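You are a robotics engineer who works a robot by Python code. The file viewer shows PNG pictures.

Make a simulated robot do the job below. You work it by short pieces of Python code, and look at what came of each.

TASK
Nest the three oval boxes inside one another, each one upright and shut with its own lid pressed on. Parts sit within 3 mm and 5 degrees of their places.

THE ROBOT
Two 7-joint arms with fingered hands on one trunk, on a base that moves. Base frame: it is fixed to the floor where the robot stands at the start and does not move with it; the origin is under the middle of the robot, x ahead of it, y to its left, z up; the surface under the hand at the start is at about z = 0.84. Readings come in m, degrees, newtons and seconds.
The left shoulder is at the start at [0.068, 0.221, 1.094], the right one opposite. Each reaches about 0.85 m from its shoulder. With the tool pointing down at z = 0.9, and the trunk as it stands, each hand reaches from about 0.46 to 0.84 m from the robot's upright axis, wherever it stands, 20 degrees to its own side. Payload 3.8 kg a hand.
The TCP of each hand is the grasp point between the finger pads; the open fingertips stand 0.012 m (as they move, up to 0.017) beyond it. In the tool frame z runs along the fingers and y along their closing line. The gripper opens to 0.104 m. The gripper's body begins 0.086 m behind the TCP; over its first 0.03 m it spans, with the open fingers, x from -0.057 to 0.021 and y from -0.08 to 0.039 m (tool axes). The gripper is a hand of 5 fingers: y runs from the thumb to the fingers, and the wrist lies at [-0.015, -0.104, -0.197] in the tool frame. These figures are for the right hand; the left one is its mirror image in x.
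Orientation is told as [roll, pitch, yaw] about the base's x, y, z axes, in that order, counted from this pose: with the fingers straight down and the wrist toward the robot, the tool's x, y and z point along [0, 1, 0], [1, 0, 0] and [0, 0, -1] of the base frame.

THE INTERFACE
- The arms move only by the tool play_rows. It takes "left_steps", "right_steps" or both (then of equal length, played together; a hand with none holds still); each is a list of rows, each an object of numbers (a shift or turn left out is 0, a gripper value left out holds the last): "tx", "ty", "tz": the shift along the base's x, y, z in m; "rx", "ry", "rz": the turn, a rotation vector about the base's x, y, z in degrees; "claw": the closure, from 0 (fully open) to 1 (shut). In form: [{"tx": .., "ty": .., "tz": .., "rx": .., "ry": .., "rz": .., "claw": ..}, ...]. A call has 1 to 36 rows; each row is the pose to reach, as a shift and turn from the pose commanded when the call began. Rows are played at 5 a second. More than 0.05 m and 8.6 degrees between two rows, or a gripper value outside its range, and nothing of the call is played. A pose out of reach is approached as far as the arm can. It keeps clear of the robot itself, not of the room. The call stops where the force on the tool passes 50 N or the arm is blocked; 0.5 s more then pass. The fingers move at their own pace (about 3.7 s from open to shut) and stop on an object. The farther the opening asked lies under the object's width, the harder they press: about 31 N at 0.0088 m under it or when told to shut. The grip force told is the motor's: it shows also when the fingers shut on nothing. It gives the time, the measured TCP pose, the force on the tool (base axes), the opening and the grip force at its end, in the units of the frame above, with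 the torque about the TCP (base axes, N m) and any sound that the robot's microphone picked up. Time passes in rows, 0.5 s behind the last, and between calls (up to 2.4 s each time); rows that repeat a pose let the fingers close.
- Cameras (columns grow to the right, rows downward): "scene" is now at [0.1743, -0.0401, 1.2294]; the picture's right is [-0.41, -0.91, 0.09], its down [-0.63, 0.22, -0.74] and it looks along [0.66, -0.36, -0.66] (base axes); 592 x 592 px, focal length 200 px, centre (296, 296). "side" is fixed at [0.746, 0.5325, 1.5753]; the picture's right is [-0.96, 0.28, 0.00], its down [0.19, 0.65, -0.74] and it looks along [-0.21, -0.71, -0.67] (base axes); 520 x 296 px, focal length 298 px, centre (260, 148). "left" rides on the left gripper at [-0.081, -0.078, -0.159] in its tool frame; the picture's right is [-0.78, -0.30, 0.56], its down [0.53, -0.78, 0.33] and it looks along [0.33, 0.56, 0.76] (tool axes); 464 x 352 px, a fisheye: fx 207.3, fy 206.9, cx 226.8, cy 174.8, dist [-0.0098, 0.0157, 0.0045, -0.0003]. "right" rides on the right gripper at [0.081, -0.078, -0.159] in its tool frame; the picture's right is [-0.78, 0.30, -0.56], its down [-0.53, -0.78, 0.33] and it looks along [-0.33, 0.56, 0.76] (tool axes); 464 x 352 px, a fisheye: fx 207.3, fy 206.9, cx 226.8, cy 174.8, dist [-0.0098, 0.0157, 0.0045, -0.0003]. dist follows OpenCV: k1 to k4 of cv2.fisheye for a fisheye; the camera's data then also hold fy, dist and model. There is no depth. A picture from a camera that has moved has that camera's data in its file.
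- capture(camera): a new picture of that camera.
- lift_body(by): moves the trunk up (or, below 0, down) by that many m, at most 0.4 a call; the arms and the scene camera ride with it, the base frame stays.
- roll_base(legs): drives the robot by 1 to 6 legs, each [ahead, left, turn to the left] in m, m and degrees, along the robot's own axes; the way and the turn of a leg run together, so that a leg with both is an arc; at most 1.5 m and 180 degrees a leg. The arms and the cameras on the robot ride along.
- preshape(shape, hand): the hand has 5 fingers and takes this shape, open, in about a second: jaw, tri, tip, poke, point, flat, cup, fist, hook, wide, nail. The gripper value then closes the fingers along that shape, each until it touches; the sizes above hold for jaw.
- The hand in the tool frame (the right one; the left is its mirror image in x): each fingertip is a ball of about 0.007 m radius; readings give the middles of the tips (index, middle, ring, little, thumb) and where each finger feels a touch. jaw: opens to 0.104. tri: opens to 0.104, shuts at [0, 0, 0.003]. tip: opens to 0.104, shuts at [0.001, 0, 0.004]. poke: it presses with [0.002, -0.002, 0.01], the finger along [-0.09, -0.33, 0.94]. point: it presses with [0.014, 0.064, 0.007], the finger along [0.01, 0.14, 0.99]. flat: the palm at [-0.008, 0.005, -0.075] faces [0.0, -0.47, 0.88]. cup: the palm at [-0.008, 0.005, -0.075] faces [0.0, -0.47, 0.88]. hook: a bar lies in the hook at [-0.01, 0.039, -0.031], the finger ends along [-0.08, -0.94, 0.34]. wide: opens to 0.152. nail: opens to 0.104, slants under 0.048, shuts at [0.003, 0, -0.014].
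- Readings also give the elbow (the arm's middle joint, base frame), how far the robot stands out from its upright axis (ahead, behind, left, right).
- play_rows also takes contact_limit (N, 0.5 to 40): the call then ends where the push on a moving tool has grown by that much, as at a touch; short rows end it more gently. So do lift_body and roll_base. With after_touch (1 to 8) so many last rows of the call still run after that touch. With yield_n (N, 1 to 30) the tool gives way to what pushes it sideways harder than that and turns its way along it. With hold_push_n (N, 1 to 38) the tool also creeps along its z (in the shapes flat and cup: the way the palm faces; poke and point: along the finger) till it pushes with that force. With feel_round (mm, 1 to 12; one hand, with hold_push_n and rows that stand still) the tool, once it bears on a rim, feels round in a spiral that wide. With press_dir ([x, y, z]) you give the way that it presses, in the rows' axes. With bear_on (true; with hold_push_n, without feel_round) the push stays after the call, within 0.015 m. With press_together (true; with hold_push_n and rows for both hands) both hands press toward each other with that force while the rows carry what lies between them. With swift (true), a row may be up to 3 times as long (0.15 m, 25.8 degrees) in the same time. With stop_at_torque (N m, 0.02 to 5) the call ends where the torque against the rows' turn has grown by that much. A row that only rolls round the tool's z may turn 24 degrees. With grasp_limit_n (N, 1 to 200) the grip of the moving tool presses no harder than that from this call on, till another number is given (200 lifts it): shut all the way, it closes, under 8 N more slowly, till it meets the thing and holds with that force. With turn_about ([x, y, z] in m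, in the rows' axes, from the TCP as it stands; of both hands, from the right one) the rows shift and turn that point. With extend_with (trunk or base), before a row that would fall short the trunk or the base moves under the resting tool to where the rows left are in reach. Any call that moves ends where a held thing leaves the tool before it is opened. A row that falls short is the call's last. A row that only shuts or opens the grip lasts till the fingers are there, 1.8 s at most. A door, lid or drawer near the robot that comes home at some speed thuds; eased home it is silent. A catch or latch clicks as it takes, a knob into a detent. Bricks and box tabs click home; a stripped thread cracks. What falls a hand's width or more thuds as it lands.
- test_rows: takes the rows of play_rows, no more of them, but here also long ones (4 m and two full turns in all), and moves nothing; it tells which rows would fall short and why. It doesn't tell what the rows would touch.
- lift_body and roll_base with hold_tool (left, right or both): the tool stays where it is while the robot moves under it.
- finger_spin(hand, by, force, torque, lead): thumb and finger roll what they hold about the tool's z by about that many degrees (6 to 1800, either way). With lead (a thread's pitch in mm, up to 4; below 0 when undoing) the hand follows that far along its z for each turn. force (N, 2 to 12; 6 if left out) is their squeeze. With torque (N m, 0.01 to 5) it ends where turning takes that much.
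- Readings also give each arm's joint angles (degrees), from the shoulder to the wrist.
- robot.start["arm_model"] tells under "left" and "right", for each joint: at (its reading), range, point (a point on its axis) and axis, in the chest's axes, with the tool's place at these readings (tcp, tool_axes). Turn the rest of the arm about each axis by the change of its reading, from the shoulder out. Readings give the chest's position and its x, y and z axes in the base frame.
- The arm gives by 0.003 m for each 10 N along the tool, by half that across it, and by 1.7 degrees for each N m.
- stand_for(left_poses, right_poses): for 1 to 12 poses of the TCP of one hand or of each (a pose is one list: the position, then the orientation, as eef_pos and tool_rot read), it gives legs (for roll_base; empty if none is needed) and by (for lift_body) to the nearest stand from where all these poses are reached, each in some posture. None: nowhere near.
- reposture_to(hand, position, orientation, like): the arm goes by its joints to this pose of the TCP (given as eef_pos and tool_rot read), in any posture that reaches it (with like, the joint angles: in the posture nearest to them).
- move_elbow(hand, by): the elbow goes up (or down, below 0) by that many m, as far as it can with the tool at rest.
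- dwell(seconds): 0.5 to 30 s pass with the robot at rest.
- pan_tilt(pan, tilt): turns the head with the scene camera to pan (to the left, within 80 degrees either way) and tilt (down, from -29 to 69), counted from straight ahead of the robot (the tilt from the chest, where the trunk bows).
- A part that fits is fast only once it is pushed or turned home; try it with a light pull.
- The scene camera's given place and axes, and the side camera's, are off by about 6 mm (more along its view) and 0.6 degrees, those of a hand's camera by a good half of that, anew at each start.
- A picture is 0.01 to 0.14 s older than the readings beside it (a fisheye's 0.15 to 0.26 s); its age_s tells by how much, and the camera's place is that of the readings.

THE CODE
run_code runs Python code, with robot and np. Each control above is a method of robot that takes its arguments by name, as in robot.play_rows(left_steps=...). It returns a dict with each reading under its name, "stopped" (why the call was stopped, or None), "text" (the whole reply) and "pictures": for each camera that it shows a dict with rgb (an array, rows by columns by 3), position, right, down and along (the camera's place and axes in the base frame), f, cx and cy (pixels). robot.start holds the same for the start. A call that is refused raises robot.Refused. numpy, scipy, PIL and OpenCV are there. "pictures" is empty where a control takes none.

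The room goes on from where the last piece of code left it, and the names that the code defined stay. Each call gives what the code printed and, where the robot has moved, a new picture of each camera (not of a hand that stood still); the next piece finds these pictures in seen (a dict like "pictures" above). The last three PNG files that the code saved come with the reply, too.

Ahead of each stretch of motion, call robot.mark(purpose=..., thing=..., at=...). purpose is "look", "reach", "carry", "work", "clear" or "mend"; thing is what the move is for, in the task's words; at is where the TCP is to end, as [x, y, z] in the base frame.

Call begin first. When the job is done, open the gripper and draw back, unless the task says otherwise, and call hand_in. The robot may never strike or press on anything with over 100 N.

Request:
begin()

```text
The code runs in /workdir/runs/start0.
t: 0.0
left_eef_pos: [0.4669, -0.0158, 1.0898]
left_tool_rot: [0.0, 0.0, 0.0]
left_ft_force: [0.1, -0.9, 0.0]
left_wrist_torque: [0.01, 0.02, -0.01]
left_grip_width: 0.1038
left_grasp_force: 0.1
left_shape: jaw
left_fingertips: [[-0.0058, 0.0583, 0.0031], [0.011, 0.0581, 0.0045], [0.0276, 0.0592, -0.0001], [0.0433, 0.0574, -0.0191], [0.0, -0.0591, 0.002]]
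left_joint angles: [104.3, 17.5, -59.2, 107.5, 61.5, -115.2, 74.4]
left_elbow: [0.352, 0.2853, 1.1205]
right_eef_pos: [0.3187, -0.4572, 1.1549]
right_tool_rot: [0.0, 0.0, 0.0]
right_ft_force: [0.1, 0.3, -0.4]
right_wrist_torque: [0.01, 0.02, 0.0]
right_grip_width: 0.1037
right_grasp_force: 0.1
right_shape: jaw
right_fingertips: [[0.0059, 0.0585, 0.0031], [-0.0113, 0.0591, 0.0042], [-0.0277, 0.0594, -0.0002], [-0.042, 0.0572, -0.0193], [0.0009, -0.0588, 0.0018]]
right_joint angles: [-5.6, 78.2, 79.4, 113.9, 93.7, -115.2, 13.7]
right_elbow: [0.0631, -0.5102, 1.0605]
trunk travel left (down, up): [-0.177, 0.279]
robot x, y, heading: [0.0012, 0.0008, 0.1]
stands out: [0.543, 0.316, 0.349, 0.571]
chest position: [0.0288, -0.0001, 1.101]
chest axes: [[0.9791, 0.0, -0.2032], [0.0, 1.0, 0.0001], [0.2032, -0.0001, 0.9791]]
head pan, tilt: [-24.8, 31.2]
at 0 s; pictures: scene, right, left, side
```

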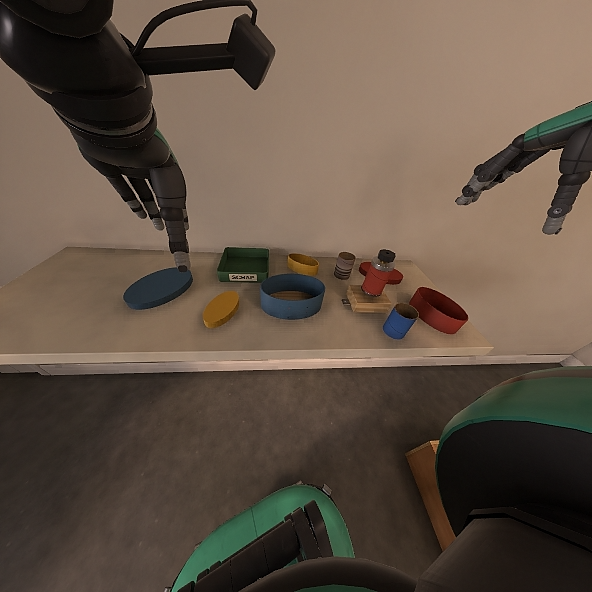

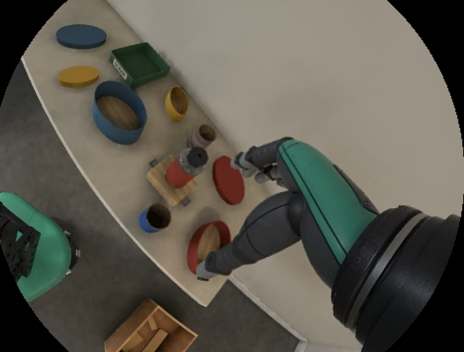

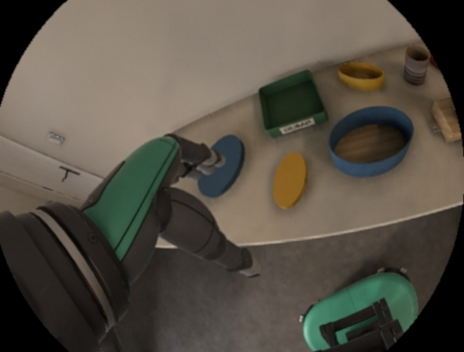

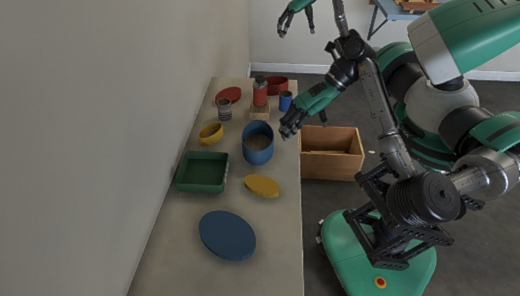

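```python
from PIL import Image
import cv2, json
S=robot.start
print(S.keys())
P=S['pictures']
for k,v in P.items():
    print(k,{a:b for a,b in v.items() if a!='rgb'})
print(S['arm_model'])
def up(img,box,s,name):
    x0,y0,x1,y1=box
    im=Image.fromarray(np.asarray(img).astype(np.uint8)[y0:y1,x0:x1]).resize(((x1-x0)*s,(y1-y0)*s),Image.BICUBIC); im.save(name)
up(P['scene']['rgb'],(100,220,500,380),4,'a.png')
up(P['side']['rgb'],(160,60,320,280),5,'b.png')
up(P['right']['rgb'],(30,10,290,310),4,'c.png')
```

```text
dict_keys(['stopped', 'text', 't', 'left_eef_pos', 'left_tool_rot', 'left_ft_force', 'left_wrist_torque', 'left_grip_width', 'left_grasp_force', 'left_shape', 'left_fingertips', 'left_joint angles', 'left_elbow', 'right_eef_pos', 'right_tool_rot', 'right_ft_force', 'right_wrist_torque', 'right_grip_width', 'right_grasp_force', 'right_shape', 'right_fingertips', 'right_joint angles', 'right_elbow', 'trunk travel left (down, up)', 'robot x, y, heading', 'stands out', 'chest position', 'chest axes', 'head pan, tilt', 'pictures', 'arm_model'])
scene {'position': array([ 0.1743, -0.0401,  1.2294]), 'right': array([-0.4112, -0.9075,  0.0852]), 'down': array([-0.6337,  0.2174, -0.7424]), 'along': array([ 0.6552, -0.3593, -0.6645]), 'f': 200.0, 'cx': 296.0, 'cy': 296.0, 'age_s': 0.045}
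right {'position': array([ 0.2402, -0.376 ,  1.315 ]), 'right': array([ 0.2957, -0.7761,  0.5569]), 'down': array([-0.7767, -0.5347, -0.3328]), 'along': array([ 0.5561, -0.3341, -0.761 ]), 'f': 207.3, 'cx': 226.8, 'cy': 174.8, 'fy': 206.9, 'dist': array([-0.0098,  0.0157,  0.0045, -0.0003]), 'model': 'fisheye', 'age_s': 0.171}
left {'position': array([ 0.387 , -0.0979,  1.2484]), 'right': array([-0.2965, -0.7759, -0.5569]), 'down': array([-0.7768,  0.5351, -0.332 ]), 'along': array([ 0.5556,  0.3342, -0.7614]), 'f': 207.3, 'cx': 226.8, 'cy': 174.8, 'fy': 206.9, 'dist': array([-0.0098,  0.0157,  0.0045, -0.0003]), 'model': 'fisheye', 'age_s': 0.205}
side {'position': array([0.746 , 0.5325, 1.5753]), 'right': array([-0.9606,  0.2779,  0.    ]), 'down': array([ 0.1873,  0.6474, -0.7388]), 'along': array([-0.2053, -0.7097, -0.6739]), 'f': 297.8, 'cx': 260.0, 'cy': 148.0, 'age_s': 0.016}
{'left': {'at': [104.27, 17.5, -59.23, 107.5, 61.52, -115.17, 74.45], 'range': [[-66.0, 170.0], [-23.0, 147.0], [-147.0, 147.0], [2.0, 144.0], [-164.0, 164.0], [-115.0, 115.0], [-172.0, 172.0]], 'point': [[0.0397, 0.1522, 0.0002], [0.0397, 0.2212, 0.0002], [0.1207, 0.2476, 0.0208], [0.3133, 0.2848, 0.0854], [0.3237, 0.1945, 0.1456], [0.2881, 0.0, 0.2489], [0.3295, 0.0, 0.2126]], 'axis': [[0.0, -1.0, 0.0001], [-0.2467, 0.0001, 0.9691], [-0.9243, -0.3007, -0.2352], [0.361, -0.4881, -0.7946], [0.1595, 0.8719, -0.463], [-0.6355, -0.2682, -0.724], [-0.7516, 0.0001, 0.6597]], 'slides': [False, False, False, False, False, False, False], 'tcp': [0.4305, -0.015, 0.077], 'tool_axes': [[0.0, 1.0, -0.0001], [0.9791, 0.0, 0.2032], [0.2032, -0.0001, -0.9791]]}, 'right': {'at': [-5.62, 78.23, 79.45, 113.93, 93.71, -115.17, 13.66], 'range': [[-66.0, 170.0], [-23.0, 147.0], [-147.0, 147.0], [2.0, 144.0], [-164.0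, 164.0], [-115.0, 115.0], [-172.0, 172.0]], 'point': [[0.0397, -0.152, 0.0002], [0.0397, -0.221, 0.0002], [0.0379, -0.3067, -0.0175], [0.042, -0.5128, -0.0312], [0.0722, -0.5192, 0.0734], [0.1303, -0.4715, 0.2833], [0.1716, -0.4715, 0.2471]], 'axis': [[0.0, -1.0, 0.0001], [-0.9952, 0.0, 0.0977], [-0.02, -0.979, -0.2029], [-0.9609, -0.0373, 0.2745], [0.2606, 0.2139, 0.9415], [0.1557, -0.9717, 0.1776], [0.7515, -0.0001, -0.6597]], 'slides': [False, False, False, False, False, False, False], 'tcp': [0.2726, -0.4566, 0.1114], 'tool_axes': [[0.0, 1.0, -0.0002], [0.9791, 0.0, 0.2032], [0.2032, -0.0002, -0.9791]]}}
at 0 s; pictures: a.png, b.png, c.png
```

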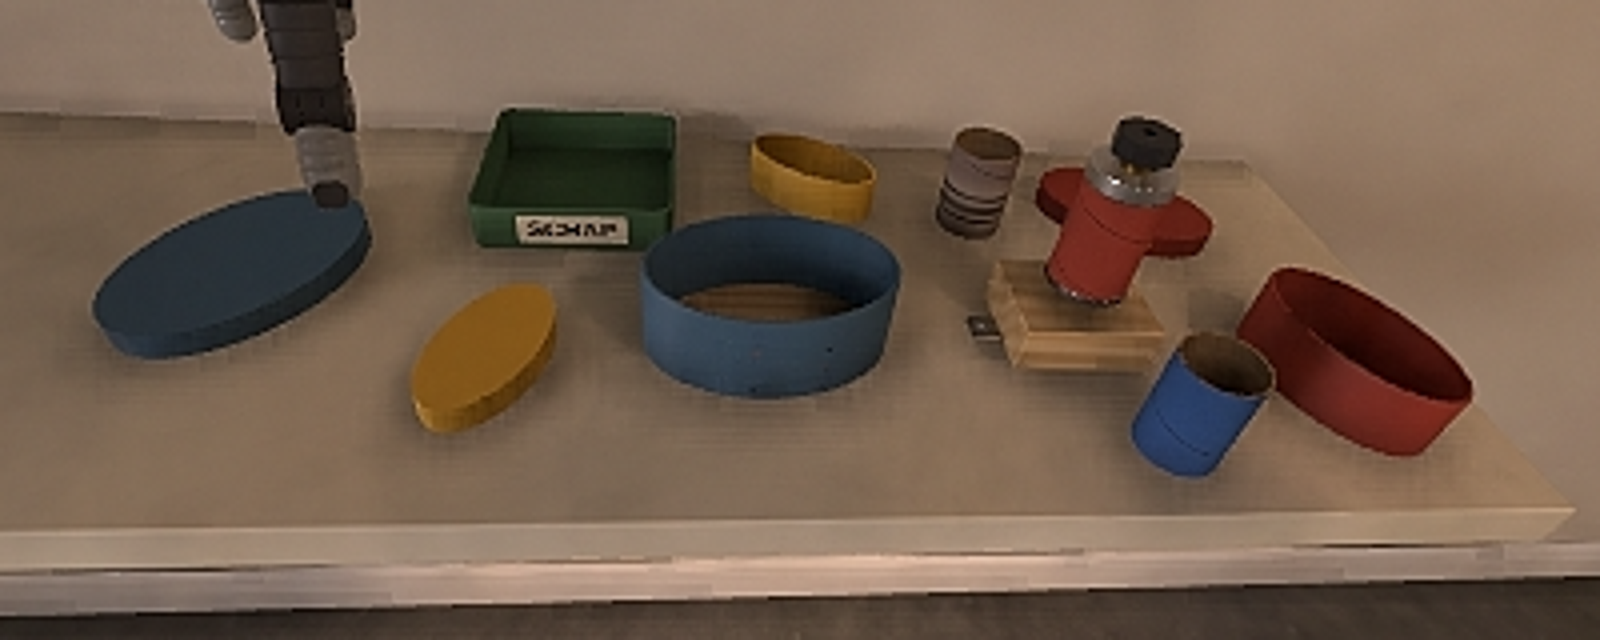

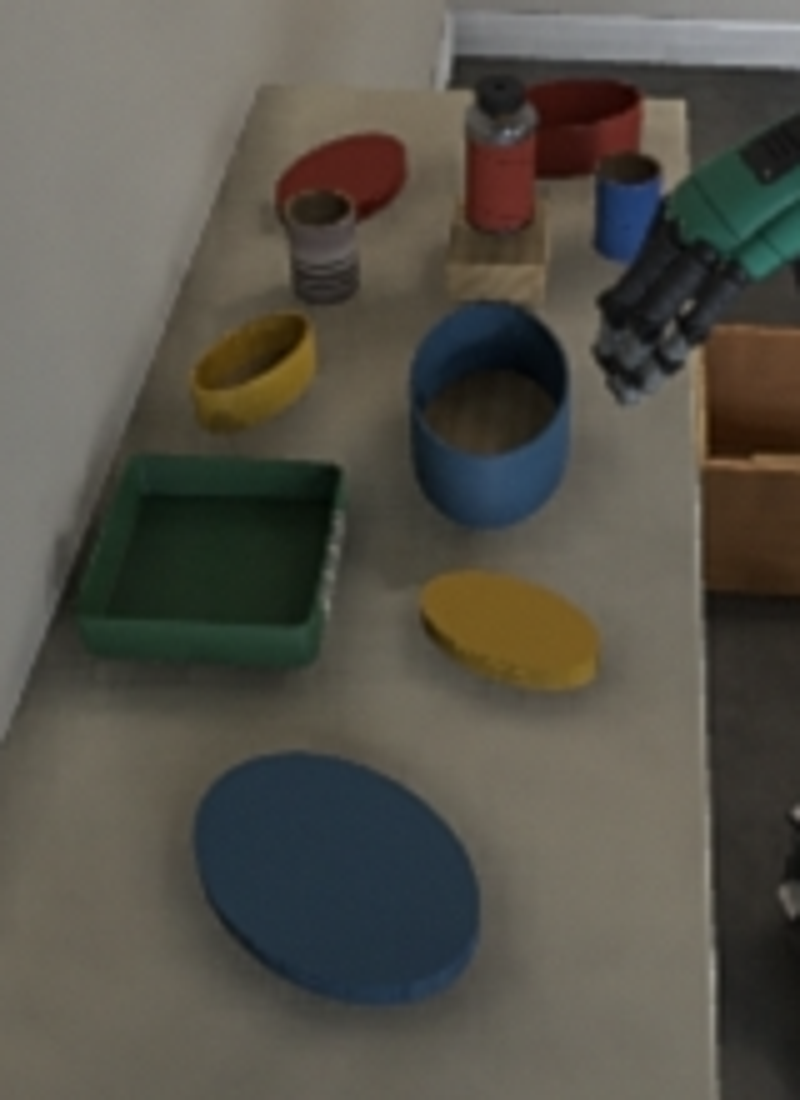

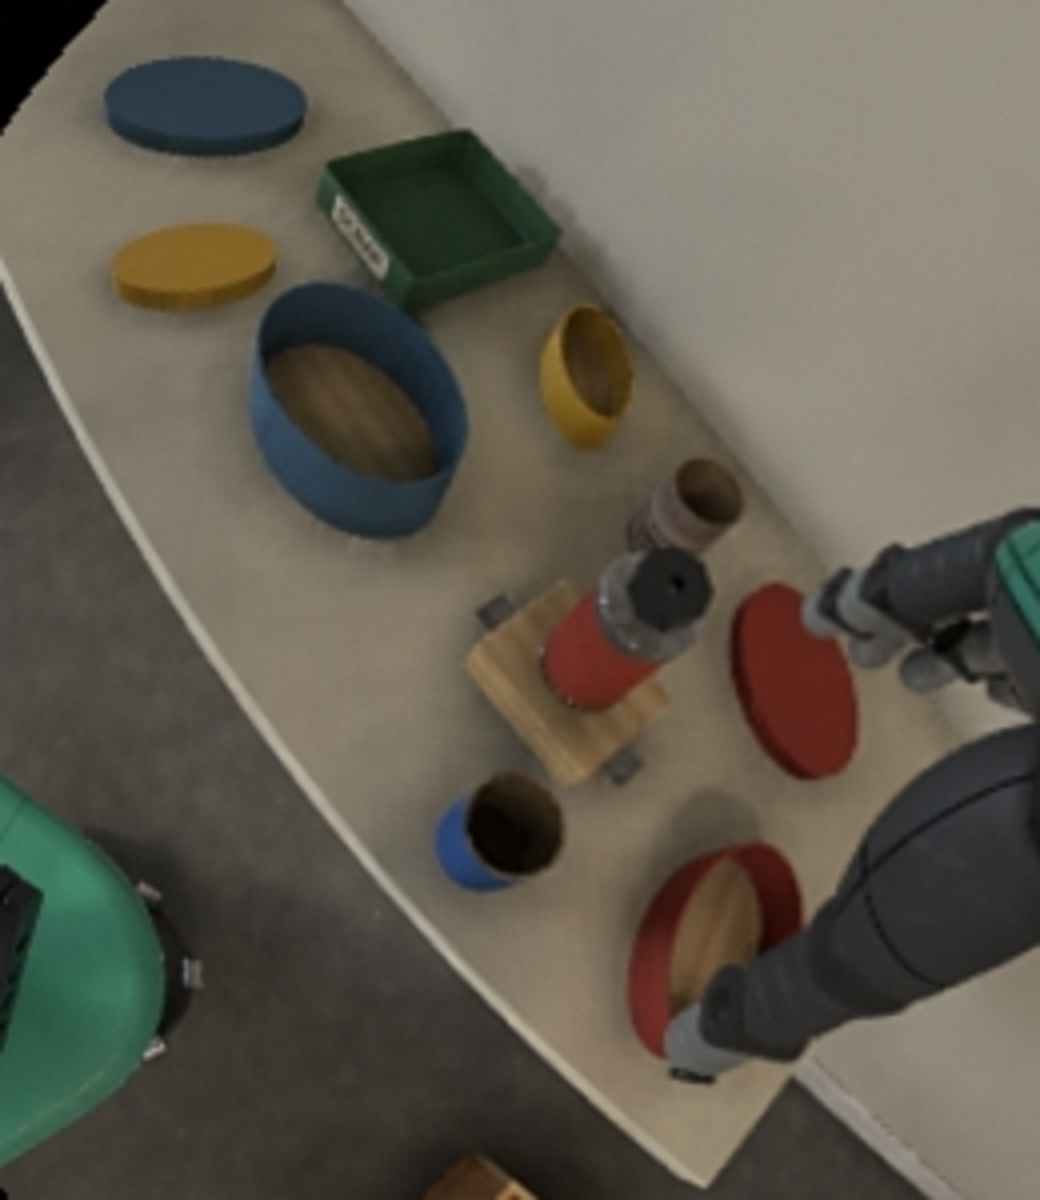

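```python
from scipy.spatial.transform import Rotation as Rot
from scipy.optimize import least_squares
def camR(c): return np.array([c['right'],c['down'],c['along']],float)
def proj(c,X):
    X=np.atleast_2d(X); q=(X-np.array(c['position']))@camR(c).T
    if c.get('model')=='fisheye':
        r=np.hypot(q[:,0],q[:,1]); th=np.arctan2(r,q[:,2]); k=c['dist']
        td=th*(1+k[0]*th**2+k[1]*th**4+k[2]*th**6+k[3]*th**8); s=td/np.maximum(r,1e-9)
        return np.stack([c['cx']+c['f']*q[:,0]*s,c['cy']+c['fy']*q[:,1]*s],1)
    return np.stack([c['cx']+c['f']*q[:,0]/q[:,2],c['cy']+c['f']*q[:,1]/q[:,2]],1)
def ray(c,uv):
    uv=np.atleast_2d(np.array(uv,float))
    if c.get('model')=='fisheye':
        x=(uv[:,0]-c['cx'])/c['f']; y=(uv[:,1]-c['cy'])/c['fy']; td=np.hypot(x,y); th=td.copy(); k=c['dist']
        for _ in range(20): th=td/(1+k[0]*th**2+k[1]*th**4+k[2]*th**6+k[3]*th**8)
        s=np.sin(th)/np.maximum(td,1e-9); q=np.stack([x*s,y*s,np.cos(th)],1)
    else:
        q=np.stack([(uv[:,0]-c['cx'])/c['f'],(uv[:,1]-c['cy'])/c['f'],np.ones(len(uv))],1); q/=np.linalg.norm(q,axis=1)[:,None]
    return q@camR(c)
def onz(c,uv,z):
    d=ray(c,uv); p=np.array(c['position']); return p+d*((z-p[2])/d[:,2])[:,None]
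def tri(obs):
    A=np.zeros((3,3));b=np.zeros(3)
    for c,uv in obs:
        d=ray(c,uv)[0]; M=np.eye(3)-np.outer(d,d); A+=M; b+=M@np.array(c['position'])
    X=np.linalg.solve(A,b); return X,[np.round(proj(c,X)[0]-uv,1) for c,uv in obs]
np.set_printoptions(precision=4,suppress=True,linewidth=160)
sc=lambda x,y:(100+x/4-.5,220+y/4-.5); sd=lambda x,y:(160+x/5-.5,60+y/5-.5); rt=lambda x,y:(30+x/4-.5,10+y/4-.5)
print('corner',tri([(P['scene'],sc(1573,508)),(P['side'],sd(686,100)),(P['right'],rt(708,1185))]))
print('far corner',tri([(P['scene'],sc(1245,162)),(P['side'],sd(262,87))]))
for n,a,b,c_ in [('blue rim',(770,268),(490,378),(362,381)),('yellow rim',(813,160),(252,353),(597,361)),('yel lid',(485,343),(510,620),(195,257)),('blue lid',(230,260),(338,870),(206,98)),('redlid',(1125,200),(342,175),(800,681)),('bottle top',(1148,130),(500,88),(677,585)),('cup',(1227,362),(630,167),(514,824)),('cup2',(990,143),(320,207),(708,493)),('red rim',(1372,340),(575,100),(735,955))]:
    print(n,tri([(P['scene'],sc(*a)),(P['side'],sd(*b)),(P['right'],rt(*c_))]))
print(onz(P['scene'],[sc(0,533),sc(1573,508),sc(1245,162),sc(0,115)],0.84))
# average of several pictures
def avg(cam,n=6):
    L=[robot.capture(camera=cam) for _ in range(n)]
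    c=dict(L[0]['pictures'][cam]); c['rgb']=np.mean([l['pictures'][cam]['rgb'] for l in L],0); return c
A0={k:avg(k) for k in ['scene','side','left','right']}
up(A0['left']['rgb'],(180,30,464,230),5,'a.png')
up(A0['scene']['rgb'],(250,235,490,350),6,'b.png')
print(robot.capture(camera='scene')['text'])
```

```text
corner (array([ 0.2184, -0.6555,  0.8431]), [array([ 3.5, -1.1]), array([-0.3,  1.1]), array([-0.9, -0.4])])
far corner (array([ 0.6077, -0.7904,  0.8436]), [array([ 1.3, -1.4]), array([0.2, 1.4])])
blue rim (array([ 0.5332, -0.2298,  0.9055]), [array([ 2.8, -1.4]), array([0.4, 1.8]), array([-0.7, -1.3])])
yellow rim (array([ 0.6855, -0.3368,  0.8786]), [array([ 1.9, -1.5]), array([0.4, 1.8]), array([-0.5, -0.6])])
yel lid (array([ 0.5692, -0.0505,  0.8627]), [array([ 2.4, -1.5]), array([1. , 1.6]), array([-0.3, -0.8])])
blue lid (array([0.708 , 0.0919, 0.8604]), [array([ 3.6, -1.5]), array([1., 2.]), array([-0.9, -0.8])])
redlid (array([ 0.5682, -0.5883,  0.8599]), [array([ 2. , -0.5]), array([0.2, 1.3]), array([ 0.2, -1.4])])
bottle top (array([ 0.4667, -0.4419,  1.0081]), [array([ 2.9, -0.9]), array([-0.2,  1.4]), array([-0.3, -1.7])])
cup (array([ 0.3545, -0.4424,  0.9182]), [array([ 2.4, -1.5]), array([0.3, 1.4]), array([-0. , -0.8])])
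cup2 (array([ 0.6086, -0.4527,  0.9182]), [array([ 1.9, -1.1]), array([0.4, 1.8]), array([ 0.2, -1.1])])
red rim (array([ 0.3517, -0.5937,  0.8943]), [array([ 2.6, -2.5]), array([0.1, 1.8]), array([-0.5,  0.3])])
[[ 0.5314  0.2011  0.84  ]
 [ 0.2203 -0.647   0.84  ]
 [ 0.6052 -0.7827  0.84  ]
 [ 0.9999  0.2875  0.84  ]]
taken
at 0 s; pictures: a.png, b.png
```

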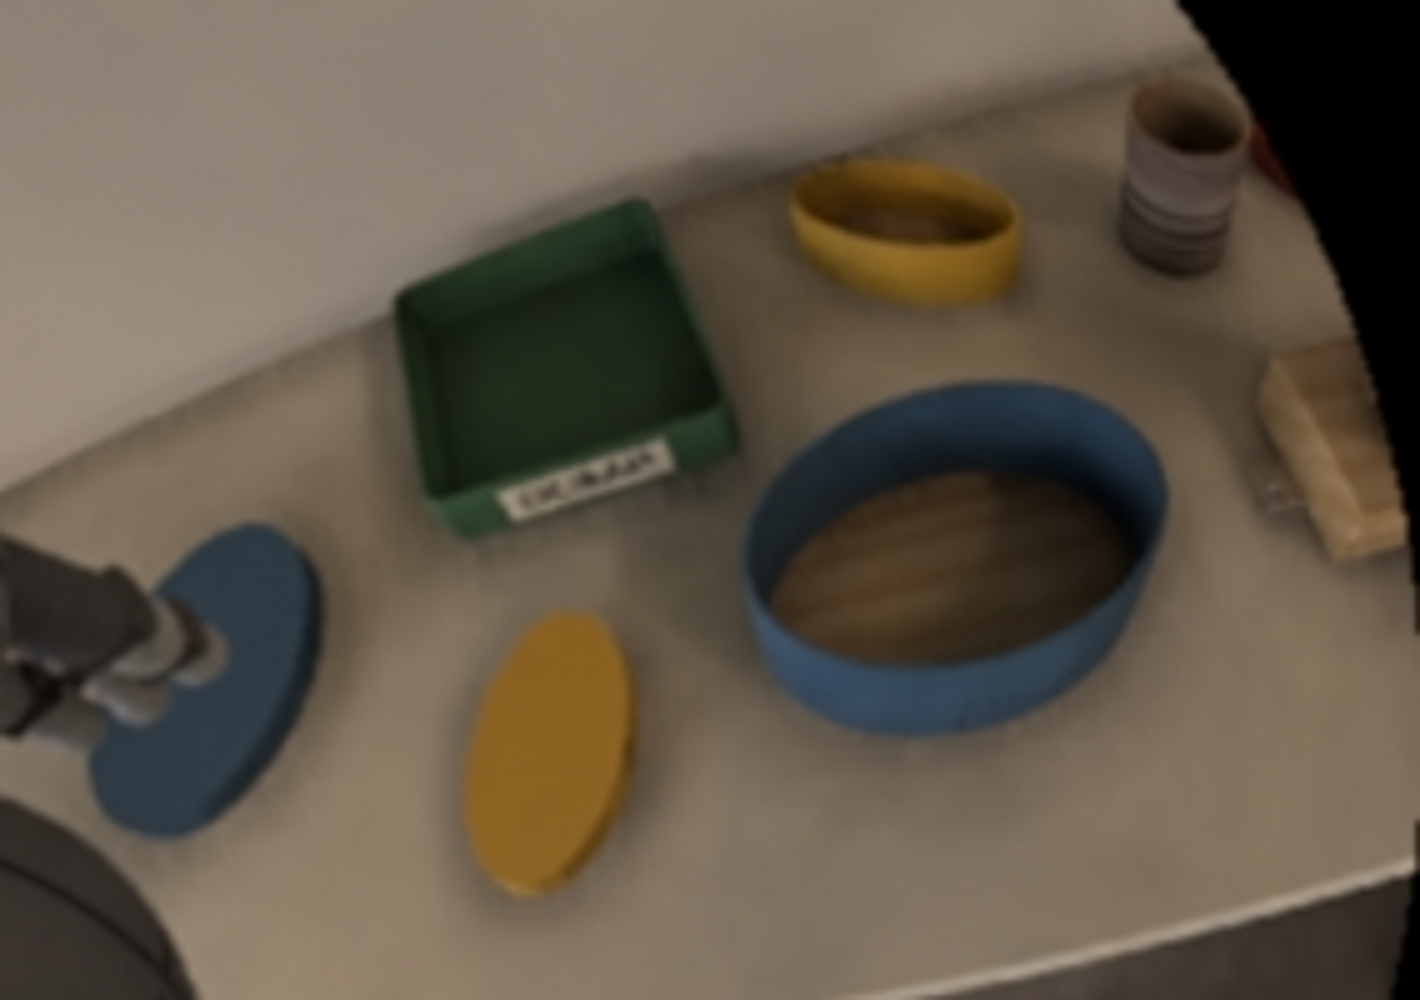

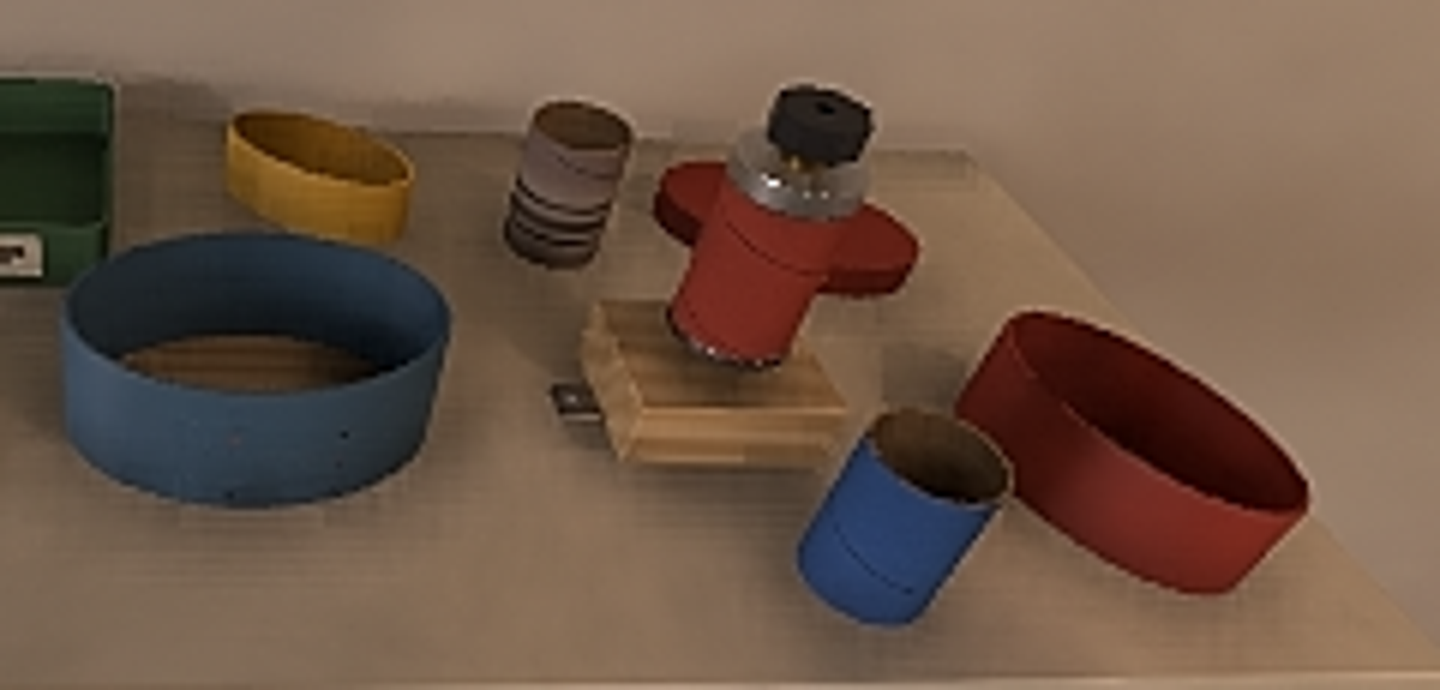

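```python
from scipy.ndimage import map_coordinates, gaussian_filter1d
from scipy.spatial import ConvexHull
from PIL import ImageDraw
def ell(o,z,n=120,d=0):
    t=np.linspace(0,2*np.pi,n,endpoint=False); c,s=np.cos(np.radians(o['yaw'])),np.sin(np.radians(o['yaw']))
    u=(o['a']+d)*np.cos(t); v=(o['b']+d)*np.sin(t)
    return np.stack([o['x']+c*u-s*v,o['y']+s*u+c*v,np.full(n,z)],1)
def pts3(o):
    X=np.vstack([ell(o,o['z']),ell(o,o['z']+o['h'])])
    if 'tx' in o:
        c0=np.array([o['x'],o['y'],o['z']]); X=Rot.from_rotvec(np.radians([o['tx'],o['ty'],0])).apply(X-c0)+c0
    return X
def hull(c,o):
    p=proj(c,pts3(o)); return p[ConvexHull(p).vertices]
def sdist(poly,q):
    a=poly; e=np.roll(poly,-1,0)-a; n=np.stack([e[:,1],-e[:,0]],1); n/=np.linalg.norm(n,axis=1)[:,None]
    return (np.einsum('qij,ij->qi',q[:,None,:]-a[None],n)).max(1)
def colscore(rgb,col):
    r,g,b=[rgb[...,i].astype(float) for i in range(3)]; s=r+g+b+15
    if col=='blue': return (b-r)/s-0.03
    if col=='red': return (r-g)/s-0.2
    if col=='yellow': return (g-b)/s-0.15
def edges(c,o,col,R=5,step=1.5):
    poly=hull(c,o); cl=np.vstack([poly,poly[:1]]); L=np.r_[0,np.cumsum(np.linalg.norm(np.diff(cl,axis=0),axis=1))]
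    s=np.arange(0,L[-1],step); f=lambda s:np.stack([np.interp(s%L[-1],L,cl[:,0]),np.interp(s%L[-1],L,cl[:,1])],1)
    p=f(s); t=f(s+1)-f(s-1); n=np.stack([t[:,1],-t[:,0]],1); n/=np.linalg.norm(n,axis=1)[:,None]
    img=np.asarray(c['rgb'],float); rr=np.arange(-R-3,R+3.01,0.2); out=[]
    H,W=img.shape[:2]
    for pi,ni in zip(p,n):
        q=pi+rr[:,None]*ni
        if q.min()<0 or q[:,0].max()>W-1 or q[:,1].max()>H-1: continue
        pr=np.stack([map_coordinates(img[...,k],[q[:,1],q[:,0]],order=1) for k in range(3)],1)
        cs=colscore(pr,col); idx=[i for i in range(15,len(rr)-16) if cs[i]>0>=cs[i+1] and cs[i-8]>0 and cs[i+10]<0]
        if not idx: continue
        i=min(idx,key=lambda i:abs(rr[i]))
        outc=pr[i+12]
        if outc.mean()<55 or (outc[0]-outc[2])<4: continue
        g=np.linalg.norm(gaussian_filter1d(pr,2,axis=0,order=1),axis=1); w=g[i-8:i+9]**3
        out.append(pi+ni*(rr[i-8:i+9]@w/w.sum()))
    return np.array(out).reshape(-1,2)
def corr(c,d):
    # d: 3 shift (camera axes), 3 turn (deg, camera axes)
    R=camR(c); c2=dict(c); c2['position']=np.array(c['position'])+np.array(d[:3])@R
    R2=Rot.from_rotvec(np.radians(d[3:6])).as_matrix().T@R
    c2['right'],c2['down'],c2['along']=R2; return c2
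def draw(c,objs,box,s,name,E=None,extra=None):
    x0,y0,x1,y1=box
    im=Image.fromarray(np.clip(np.asarray(c['rgb'],float)*1.3,0,255).astype(np.uint8)[y0:y1,x0:x1]).resize(((x1-x0)*s,(y1-y0)*s),Image.BICUBIC); d=ImageDraw.Draw(im)
    T=lambda p:[((u+.5-x0)*s,(v+.5-y0)*s) for u,v in p]
    for o in objs:
        X=pts3(o)
        for Y in (X[:120],X[120:]):
            for u,v in T(proj(c,Y)): d.point((u,v),fill=(0,255,0)); d.point((u+1,v),fill=(0,255,0))
    if E is not None:
        for u,v in T(E): d.ellipse((u-1,v-1,u+1,v+1),fill=(255,0,255))
    if extra is not None:
        for u,v in T(proj(c,extra)): d.ellipse((u-3,v-3,u+3,v+3),outline=(0,255,255))
    im.save(name)
O={'BB':dict(x=.533,y=-.23,yaw=70,a=.085,b=.055,h=.063,z=.843,col='blue'),
'YB':dict(x=.6855,y=-.337,yaw=110,a=.058,b=.027,h=.036,z=.843,col='yellow'),
'RB':dict(x=.352,y=-.594,yaw=-15,a=.07,b=.04,h=.05,z=.843,col='red'),
'BL':dict(x=.708,y=.092,yaw=-45,a=.088,b=.058,h=.018,z=.843,col='blue'),
'YL':dict(x=.569,y=-.05,yaw=-40,a=.06,b=.03,h=.018,z=.843,col='yellow'),
'RL':dict(x=.568,y=-.588,yaw=40,a=.073,b=.043,h=.018,z=.843,col='red')}
O['YB']['yaw']=45
D={k:np.zeros(6) for k in A0}
keys=['x','y','yaw','a','b','h']
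for it,R in enumerate([7,5,3,2]):
    E={(k,n):edges(corr(A0[k],D[k]),o,o['col'],R) for k in A0 for n,o in O.items()}
    names=list(O); cams=list(A0)
    def unpack(p):
        OO={n:dict(O[n],z=p[0],**dict(zip(keys,p[1+6*i:7+6*i]))) for i,n in enumerate(names)}
        DD={k:p[37+6*i:43+6*i] for i,k in enumerate(cams)}
        return OO,DD
    def res(p):
        OO,DD=unpack(p); r=[]
        C={k:corr(A0[k],DD[k]) for k in cams}
        for (k,n),e in E.items():
            if len(e)>8:
                d=sdist(hull(C[k],OO[n]),e)/0.4; r.append(np.sign(d)*np.sqrt(np.log1p(d*d))*.7 if it>0 else d*.3)
        for k in cams:
            f=1 if k in('scene','side') else .55
            r.append(DD[k]/(f*np.array([.004,.004,.006,.4,.4,.4])))
        r.append([(p[0]-.84)/.005])
        return np.concatenate(r)
    p0=np.r_[O['BB']['z'],[O[n][k] for n in names for k in keys],np.concatenate([D[k] for k in cams])]
    xs=np.r_[.001,[.001,.001,1,.001,.001,.001]*6,[.001,.001,.001,.1,.1,.1]*4]
    s=least_squares(res,p0,x_scale=xs,max_nfev=15); O,D=unpack(s.x)
    print(it,s.cost,sum(len(e) for e in E.values()))
for n,o in O.items(): print(n,{k:round(float(v),4) for k,v in o.items() if k!='col'})
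print(D)
EE=lambda k:np.vstack([E[k,n] for n in O])
draw(corr(A0['scene'],D['scene']),O.values(),(110,235,480,350),5,'a.png',EE('scene'))
draw(corr(A0['side'],D['side']),O.values(),(170,60,310,280),6,'b.png',EE('side'))
draw(corr(A0['right'],D['right']),O.values(),(40,10,270,290),5,'c.png',EE('right'))
```

```text
0 122.89673247716043 1773
1 144.81024812531 1788
2 125.58015564930825 1771
3 120.2962199546833 1765
BB {'x': 0.5315, 'y': -0.2321, 'yaw': 72.5326, 'a': 0.0837, 'b': 0.056, 'h': 0.0657, 'z': 0.8415}
YB {'x': 0.6836, 'y': -0.3393, 'yaw': 36.6869, 'a': 0.0555, 'b': 0.0285, 'h': 0.0369, 'z': 0.8415}
RB {'x': 0.3545, 'y': -0.5961, 'yaw': 1.5196, 'a': 0.0704, 'b': 0.0425, 'h': 0.0512, 'z': 0.8415}
BL {'x': 0.7101, 'y': 0.0863, 'yaw': -52.6982, 'a': 0.0877, 'b': 0.0595, 'h': 0.0204, 'z': 0.8415}
YL {'x': 0.5694, 'y': -0.0534, 'yaw': -41.8243, 'a': 0.0592, 'b': 0.0324, 'h': 0.0212, 'z': 0.8415}
RL {'x': 0.5662, 'y': -0.5899, 'yaw': 41.6697, 'a': 0.074, 'b': 0.0458, 'h': 0.0198, 'z': 0.8415}
{'scene': array([ 0.005 , -0.0011,  0.    ,  0.189 ,  0.3252,  0.0906]), 'side': array([-0.0016,  0.0035, -0.0002, -0.0535,  0.2222, -0.0804]), 'left': array([-0.0001, -0.0002, -0.0007, -0.4607,  0.0542, -0.0634]), 'right': array([-0.001 , -0.0002, -0.0006, -0.0796,  0.1073,  0.0883])}
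at 0 s; pictures: a.png, b.png, c.png
```

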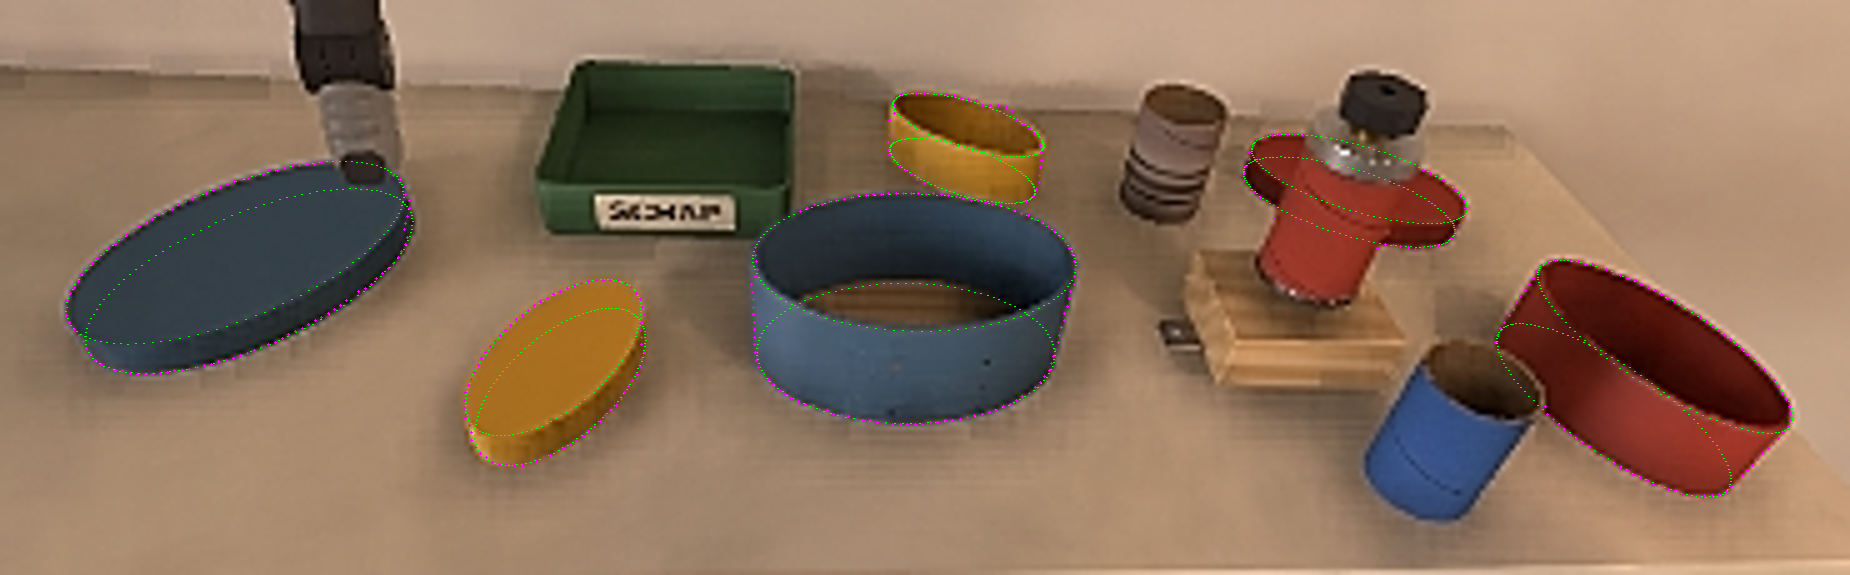

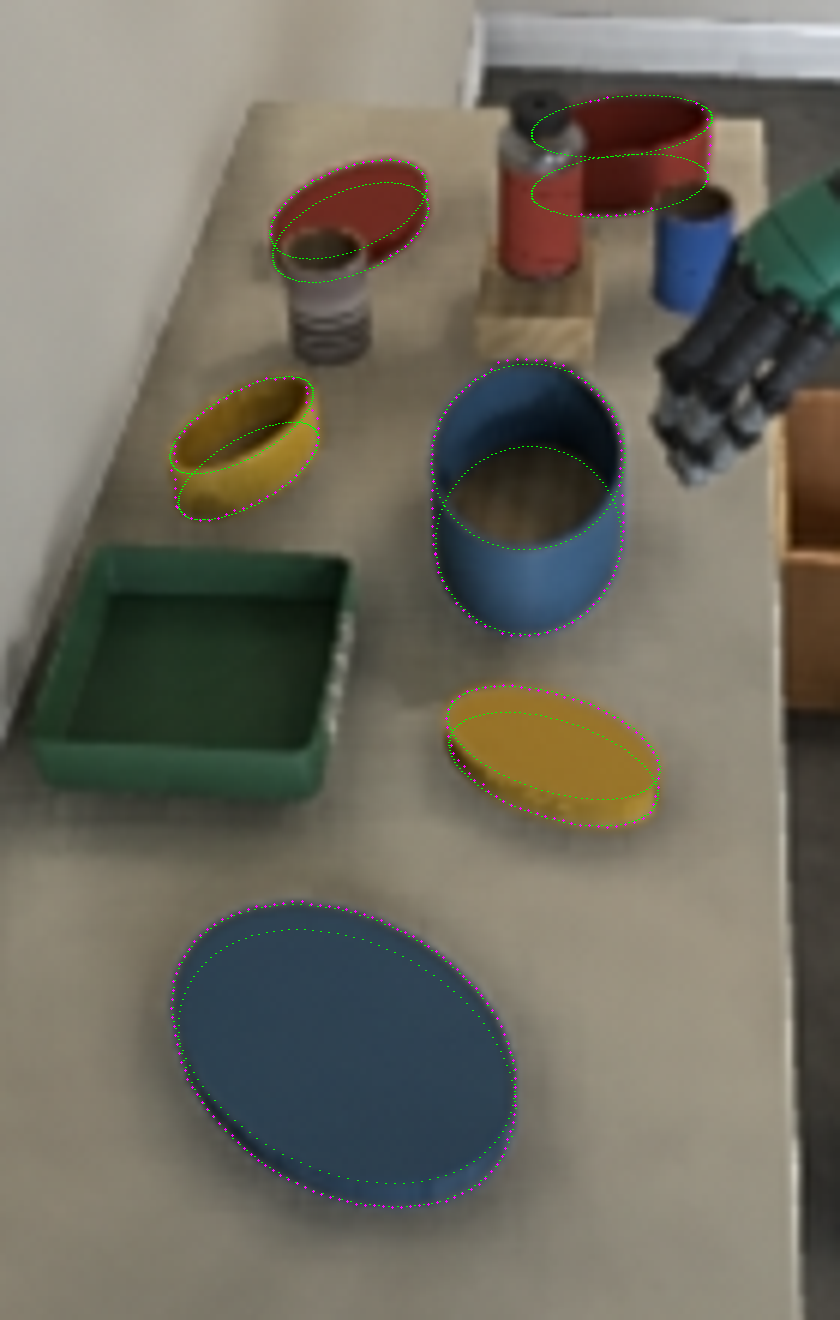

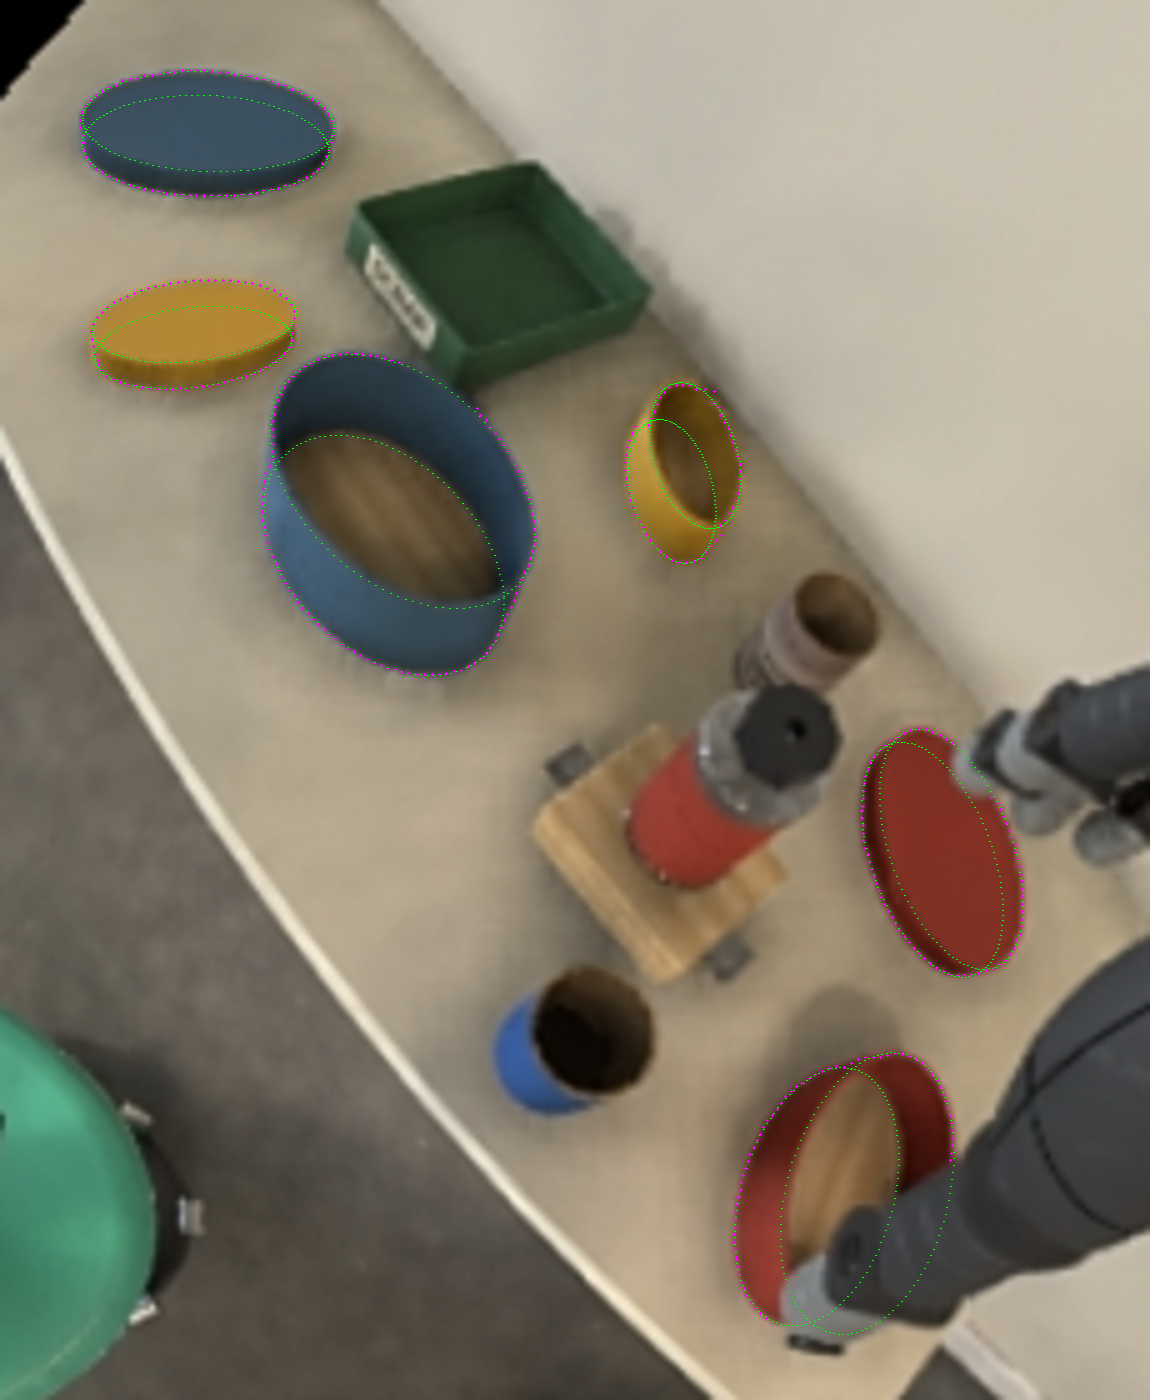

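```python
R0=Rot.from_matrix(np.array([[0,1,0],[1,0,0],[0,0,-1]],float).T)
def ori(yaw,lean=0,pitch=0):
    # lean: about the closing line; pitch: about tool x
    return Rot.from_euler('z',yaw,degrees=True)*Rot.from_euler('y',pitch,degrees=True)*Rot.from_euler('x',lean,degrees=True)
CMD={h:[np.array(S[h+'_eef_pos']),Rot.from_euler('xyz',S[h+'_tool_rot'],degrees=True)] for h in('left','right')}
CMD['right'][0]=np.array([0.3183,-0.4568,1.1549]); CMD['left'][0]=np.array([0.466,-0.0153,1.0892])
def row(h,p,R,claw=None):
    d=np.array(p)-CMD[h][0]; rv=np.degrees((R*CMD[h][1].inv()).as_rotvec())
    r=dict(tx=float(d[0]),ty=float(d[1]),tz=float(d[2]),rx=float(rv[0]),ry=float(rv[1]),rz=float(rv[2]))
    if claw is not None: r['claw']=float(claw)
    return r
xy=lambda n,z:np.array([O[n]['x'],O[n]['y'],z])
seq=[(xy('YL',.93),ori(48)),(xy('YL',.858),ori(48)),(xy('YL',.96),ori(48)),(xy('YB',.96),ori(-53)),(xy('YB',.877),ori(-53)),(xy('YB',1.08),ori(-53)),(xy('RB',1.08),ori(-88.5)),(xy('RB',.90),ori(-88.5)),(xy('RB',.98),ori(-88.5)),(xy('RL',.98),ori(-48,8)),(xy('RL',.858),ori(-48,8)),(xy('RL',.98),ori(-48,8)),(xy('RB',.98),ori(-88.5,8)),(xy('RB',.89),ori(-88.5,8)),(xy('RB',1.09),ori(-88.5,8)),(xy('BB',1.09),ori(-17.5,8)),(xy('BB',.915),ori(-17.5,8))]
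print(robot.test_rows(right_steps=[row('right',p,R) for p,R in seq])['text'])
seq=[([.6,.2,1.05],ori(20)),(xy('BL',.93),ori(37)),(xy('BL',.85),ori(37)),(xy('BL',.96),ori(37)),(xy('BB',.96),ori(-17.5)),(xy('BB',.9),ori(-17.5))]
print(robot.test_rows(left_steps=[row('left',p,R) for p,R in seq])['text'])
print((ori(-48,8)*R0).apply([-0.015,-0.104,-0.197])+xy('RL',.858))
up(np.clip(A0['side']['rgb']*1.5,0,255),(260,0,480,240),5,'a.png')
up(np.clip(A0['scene']['rgb']*1.7,0,255),(0,0,592,300),3,'b.png')
```

```text
every row is in reach
right fingertips at the last pose, as now bent (base frame): [[0.589, -0.243, 0.913], [0.585, -0.26, 0.91], [0.58, -0.276, 0.911], [0.573, -0.292, 0.928], [0.476, -0.214, 0.913]]
every row is in reach
left fingertips at the last pose, as now bent (base frame): [[0.585, -0.255, 0.897], [0.591, -0.239, 0.896], [0.597, -0.223, 0.9], [0.599, -0.208, 0.919], [0.475, -0.214, 0.898]]
[ 0.4652 -0.5409  1.051 ]
at 0 s; pictures: scene, side, a.png, b.png
```

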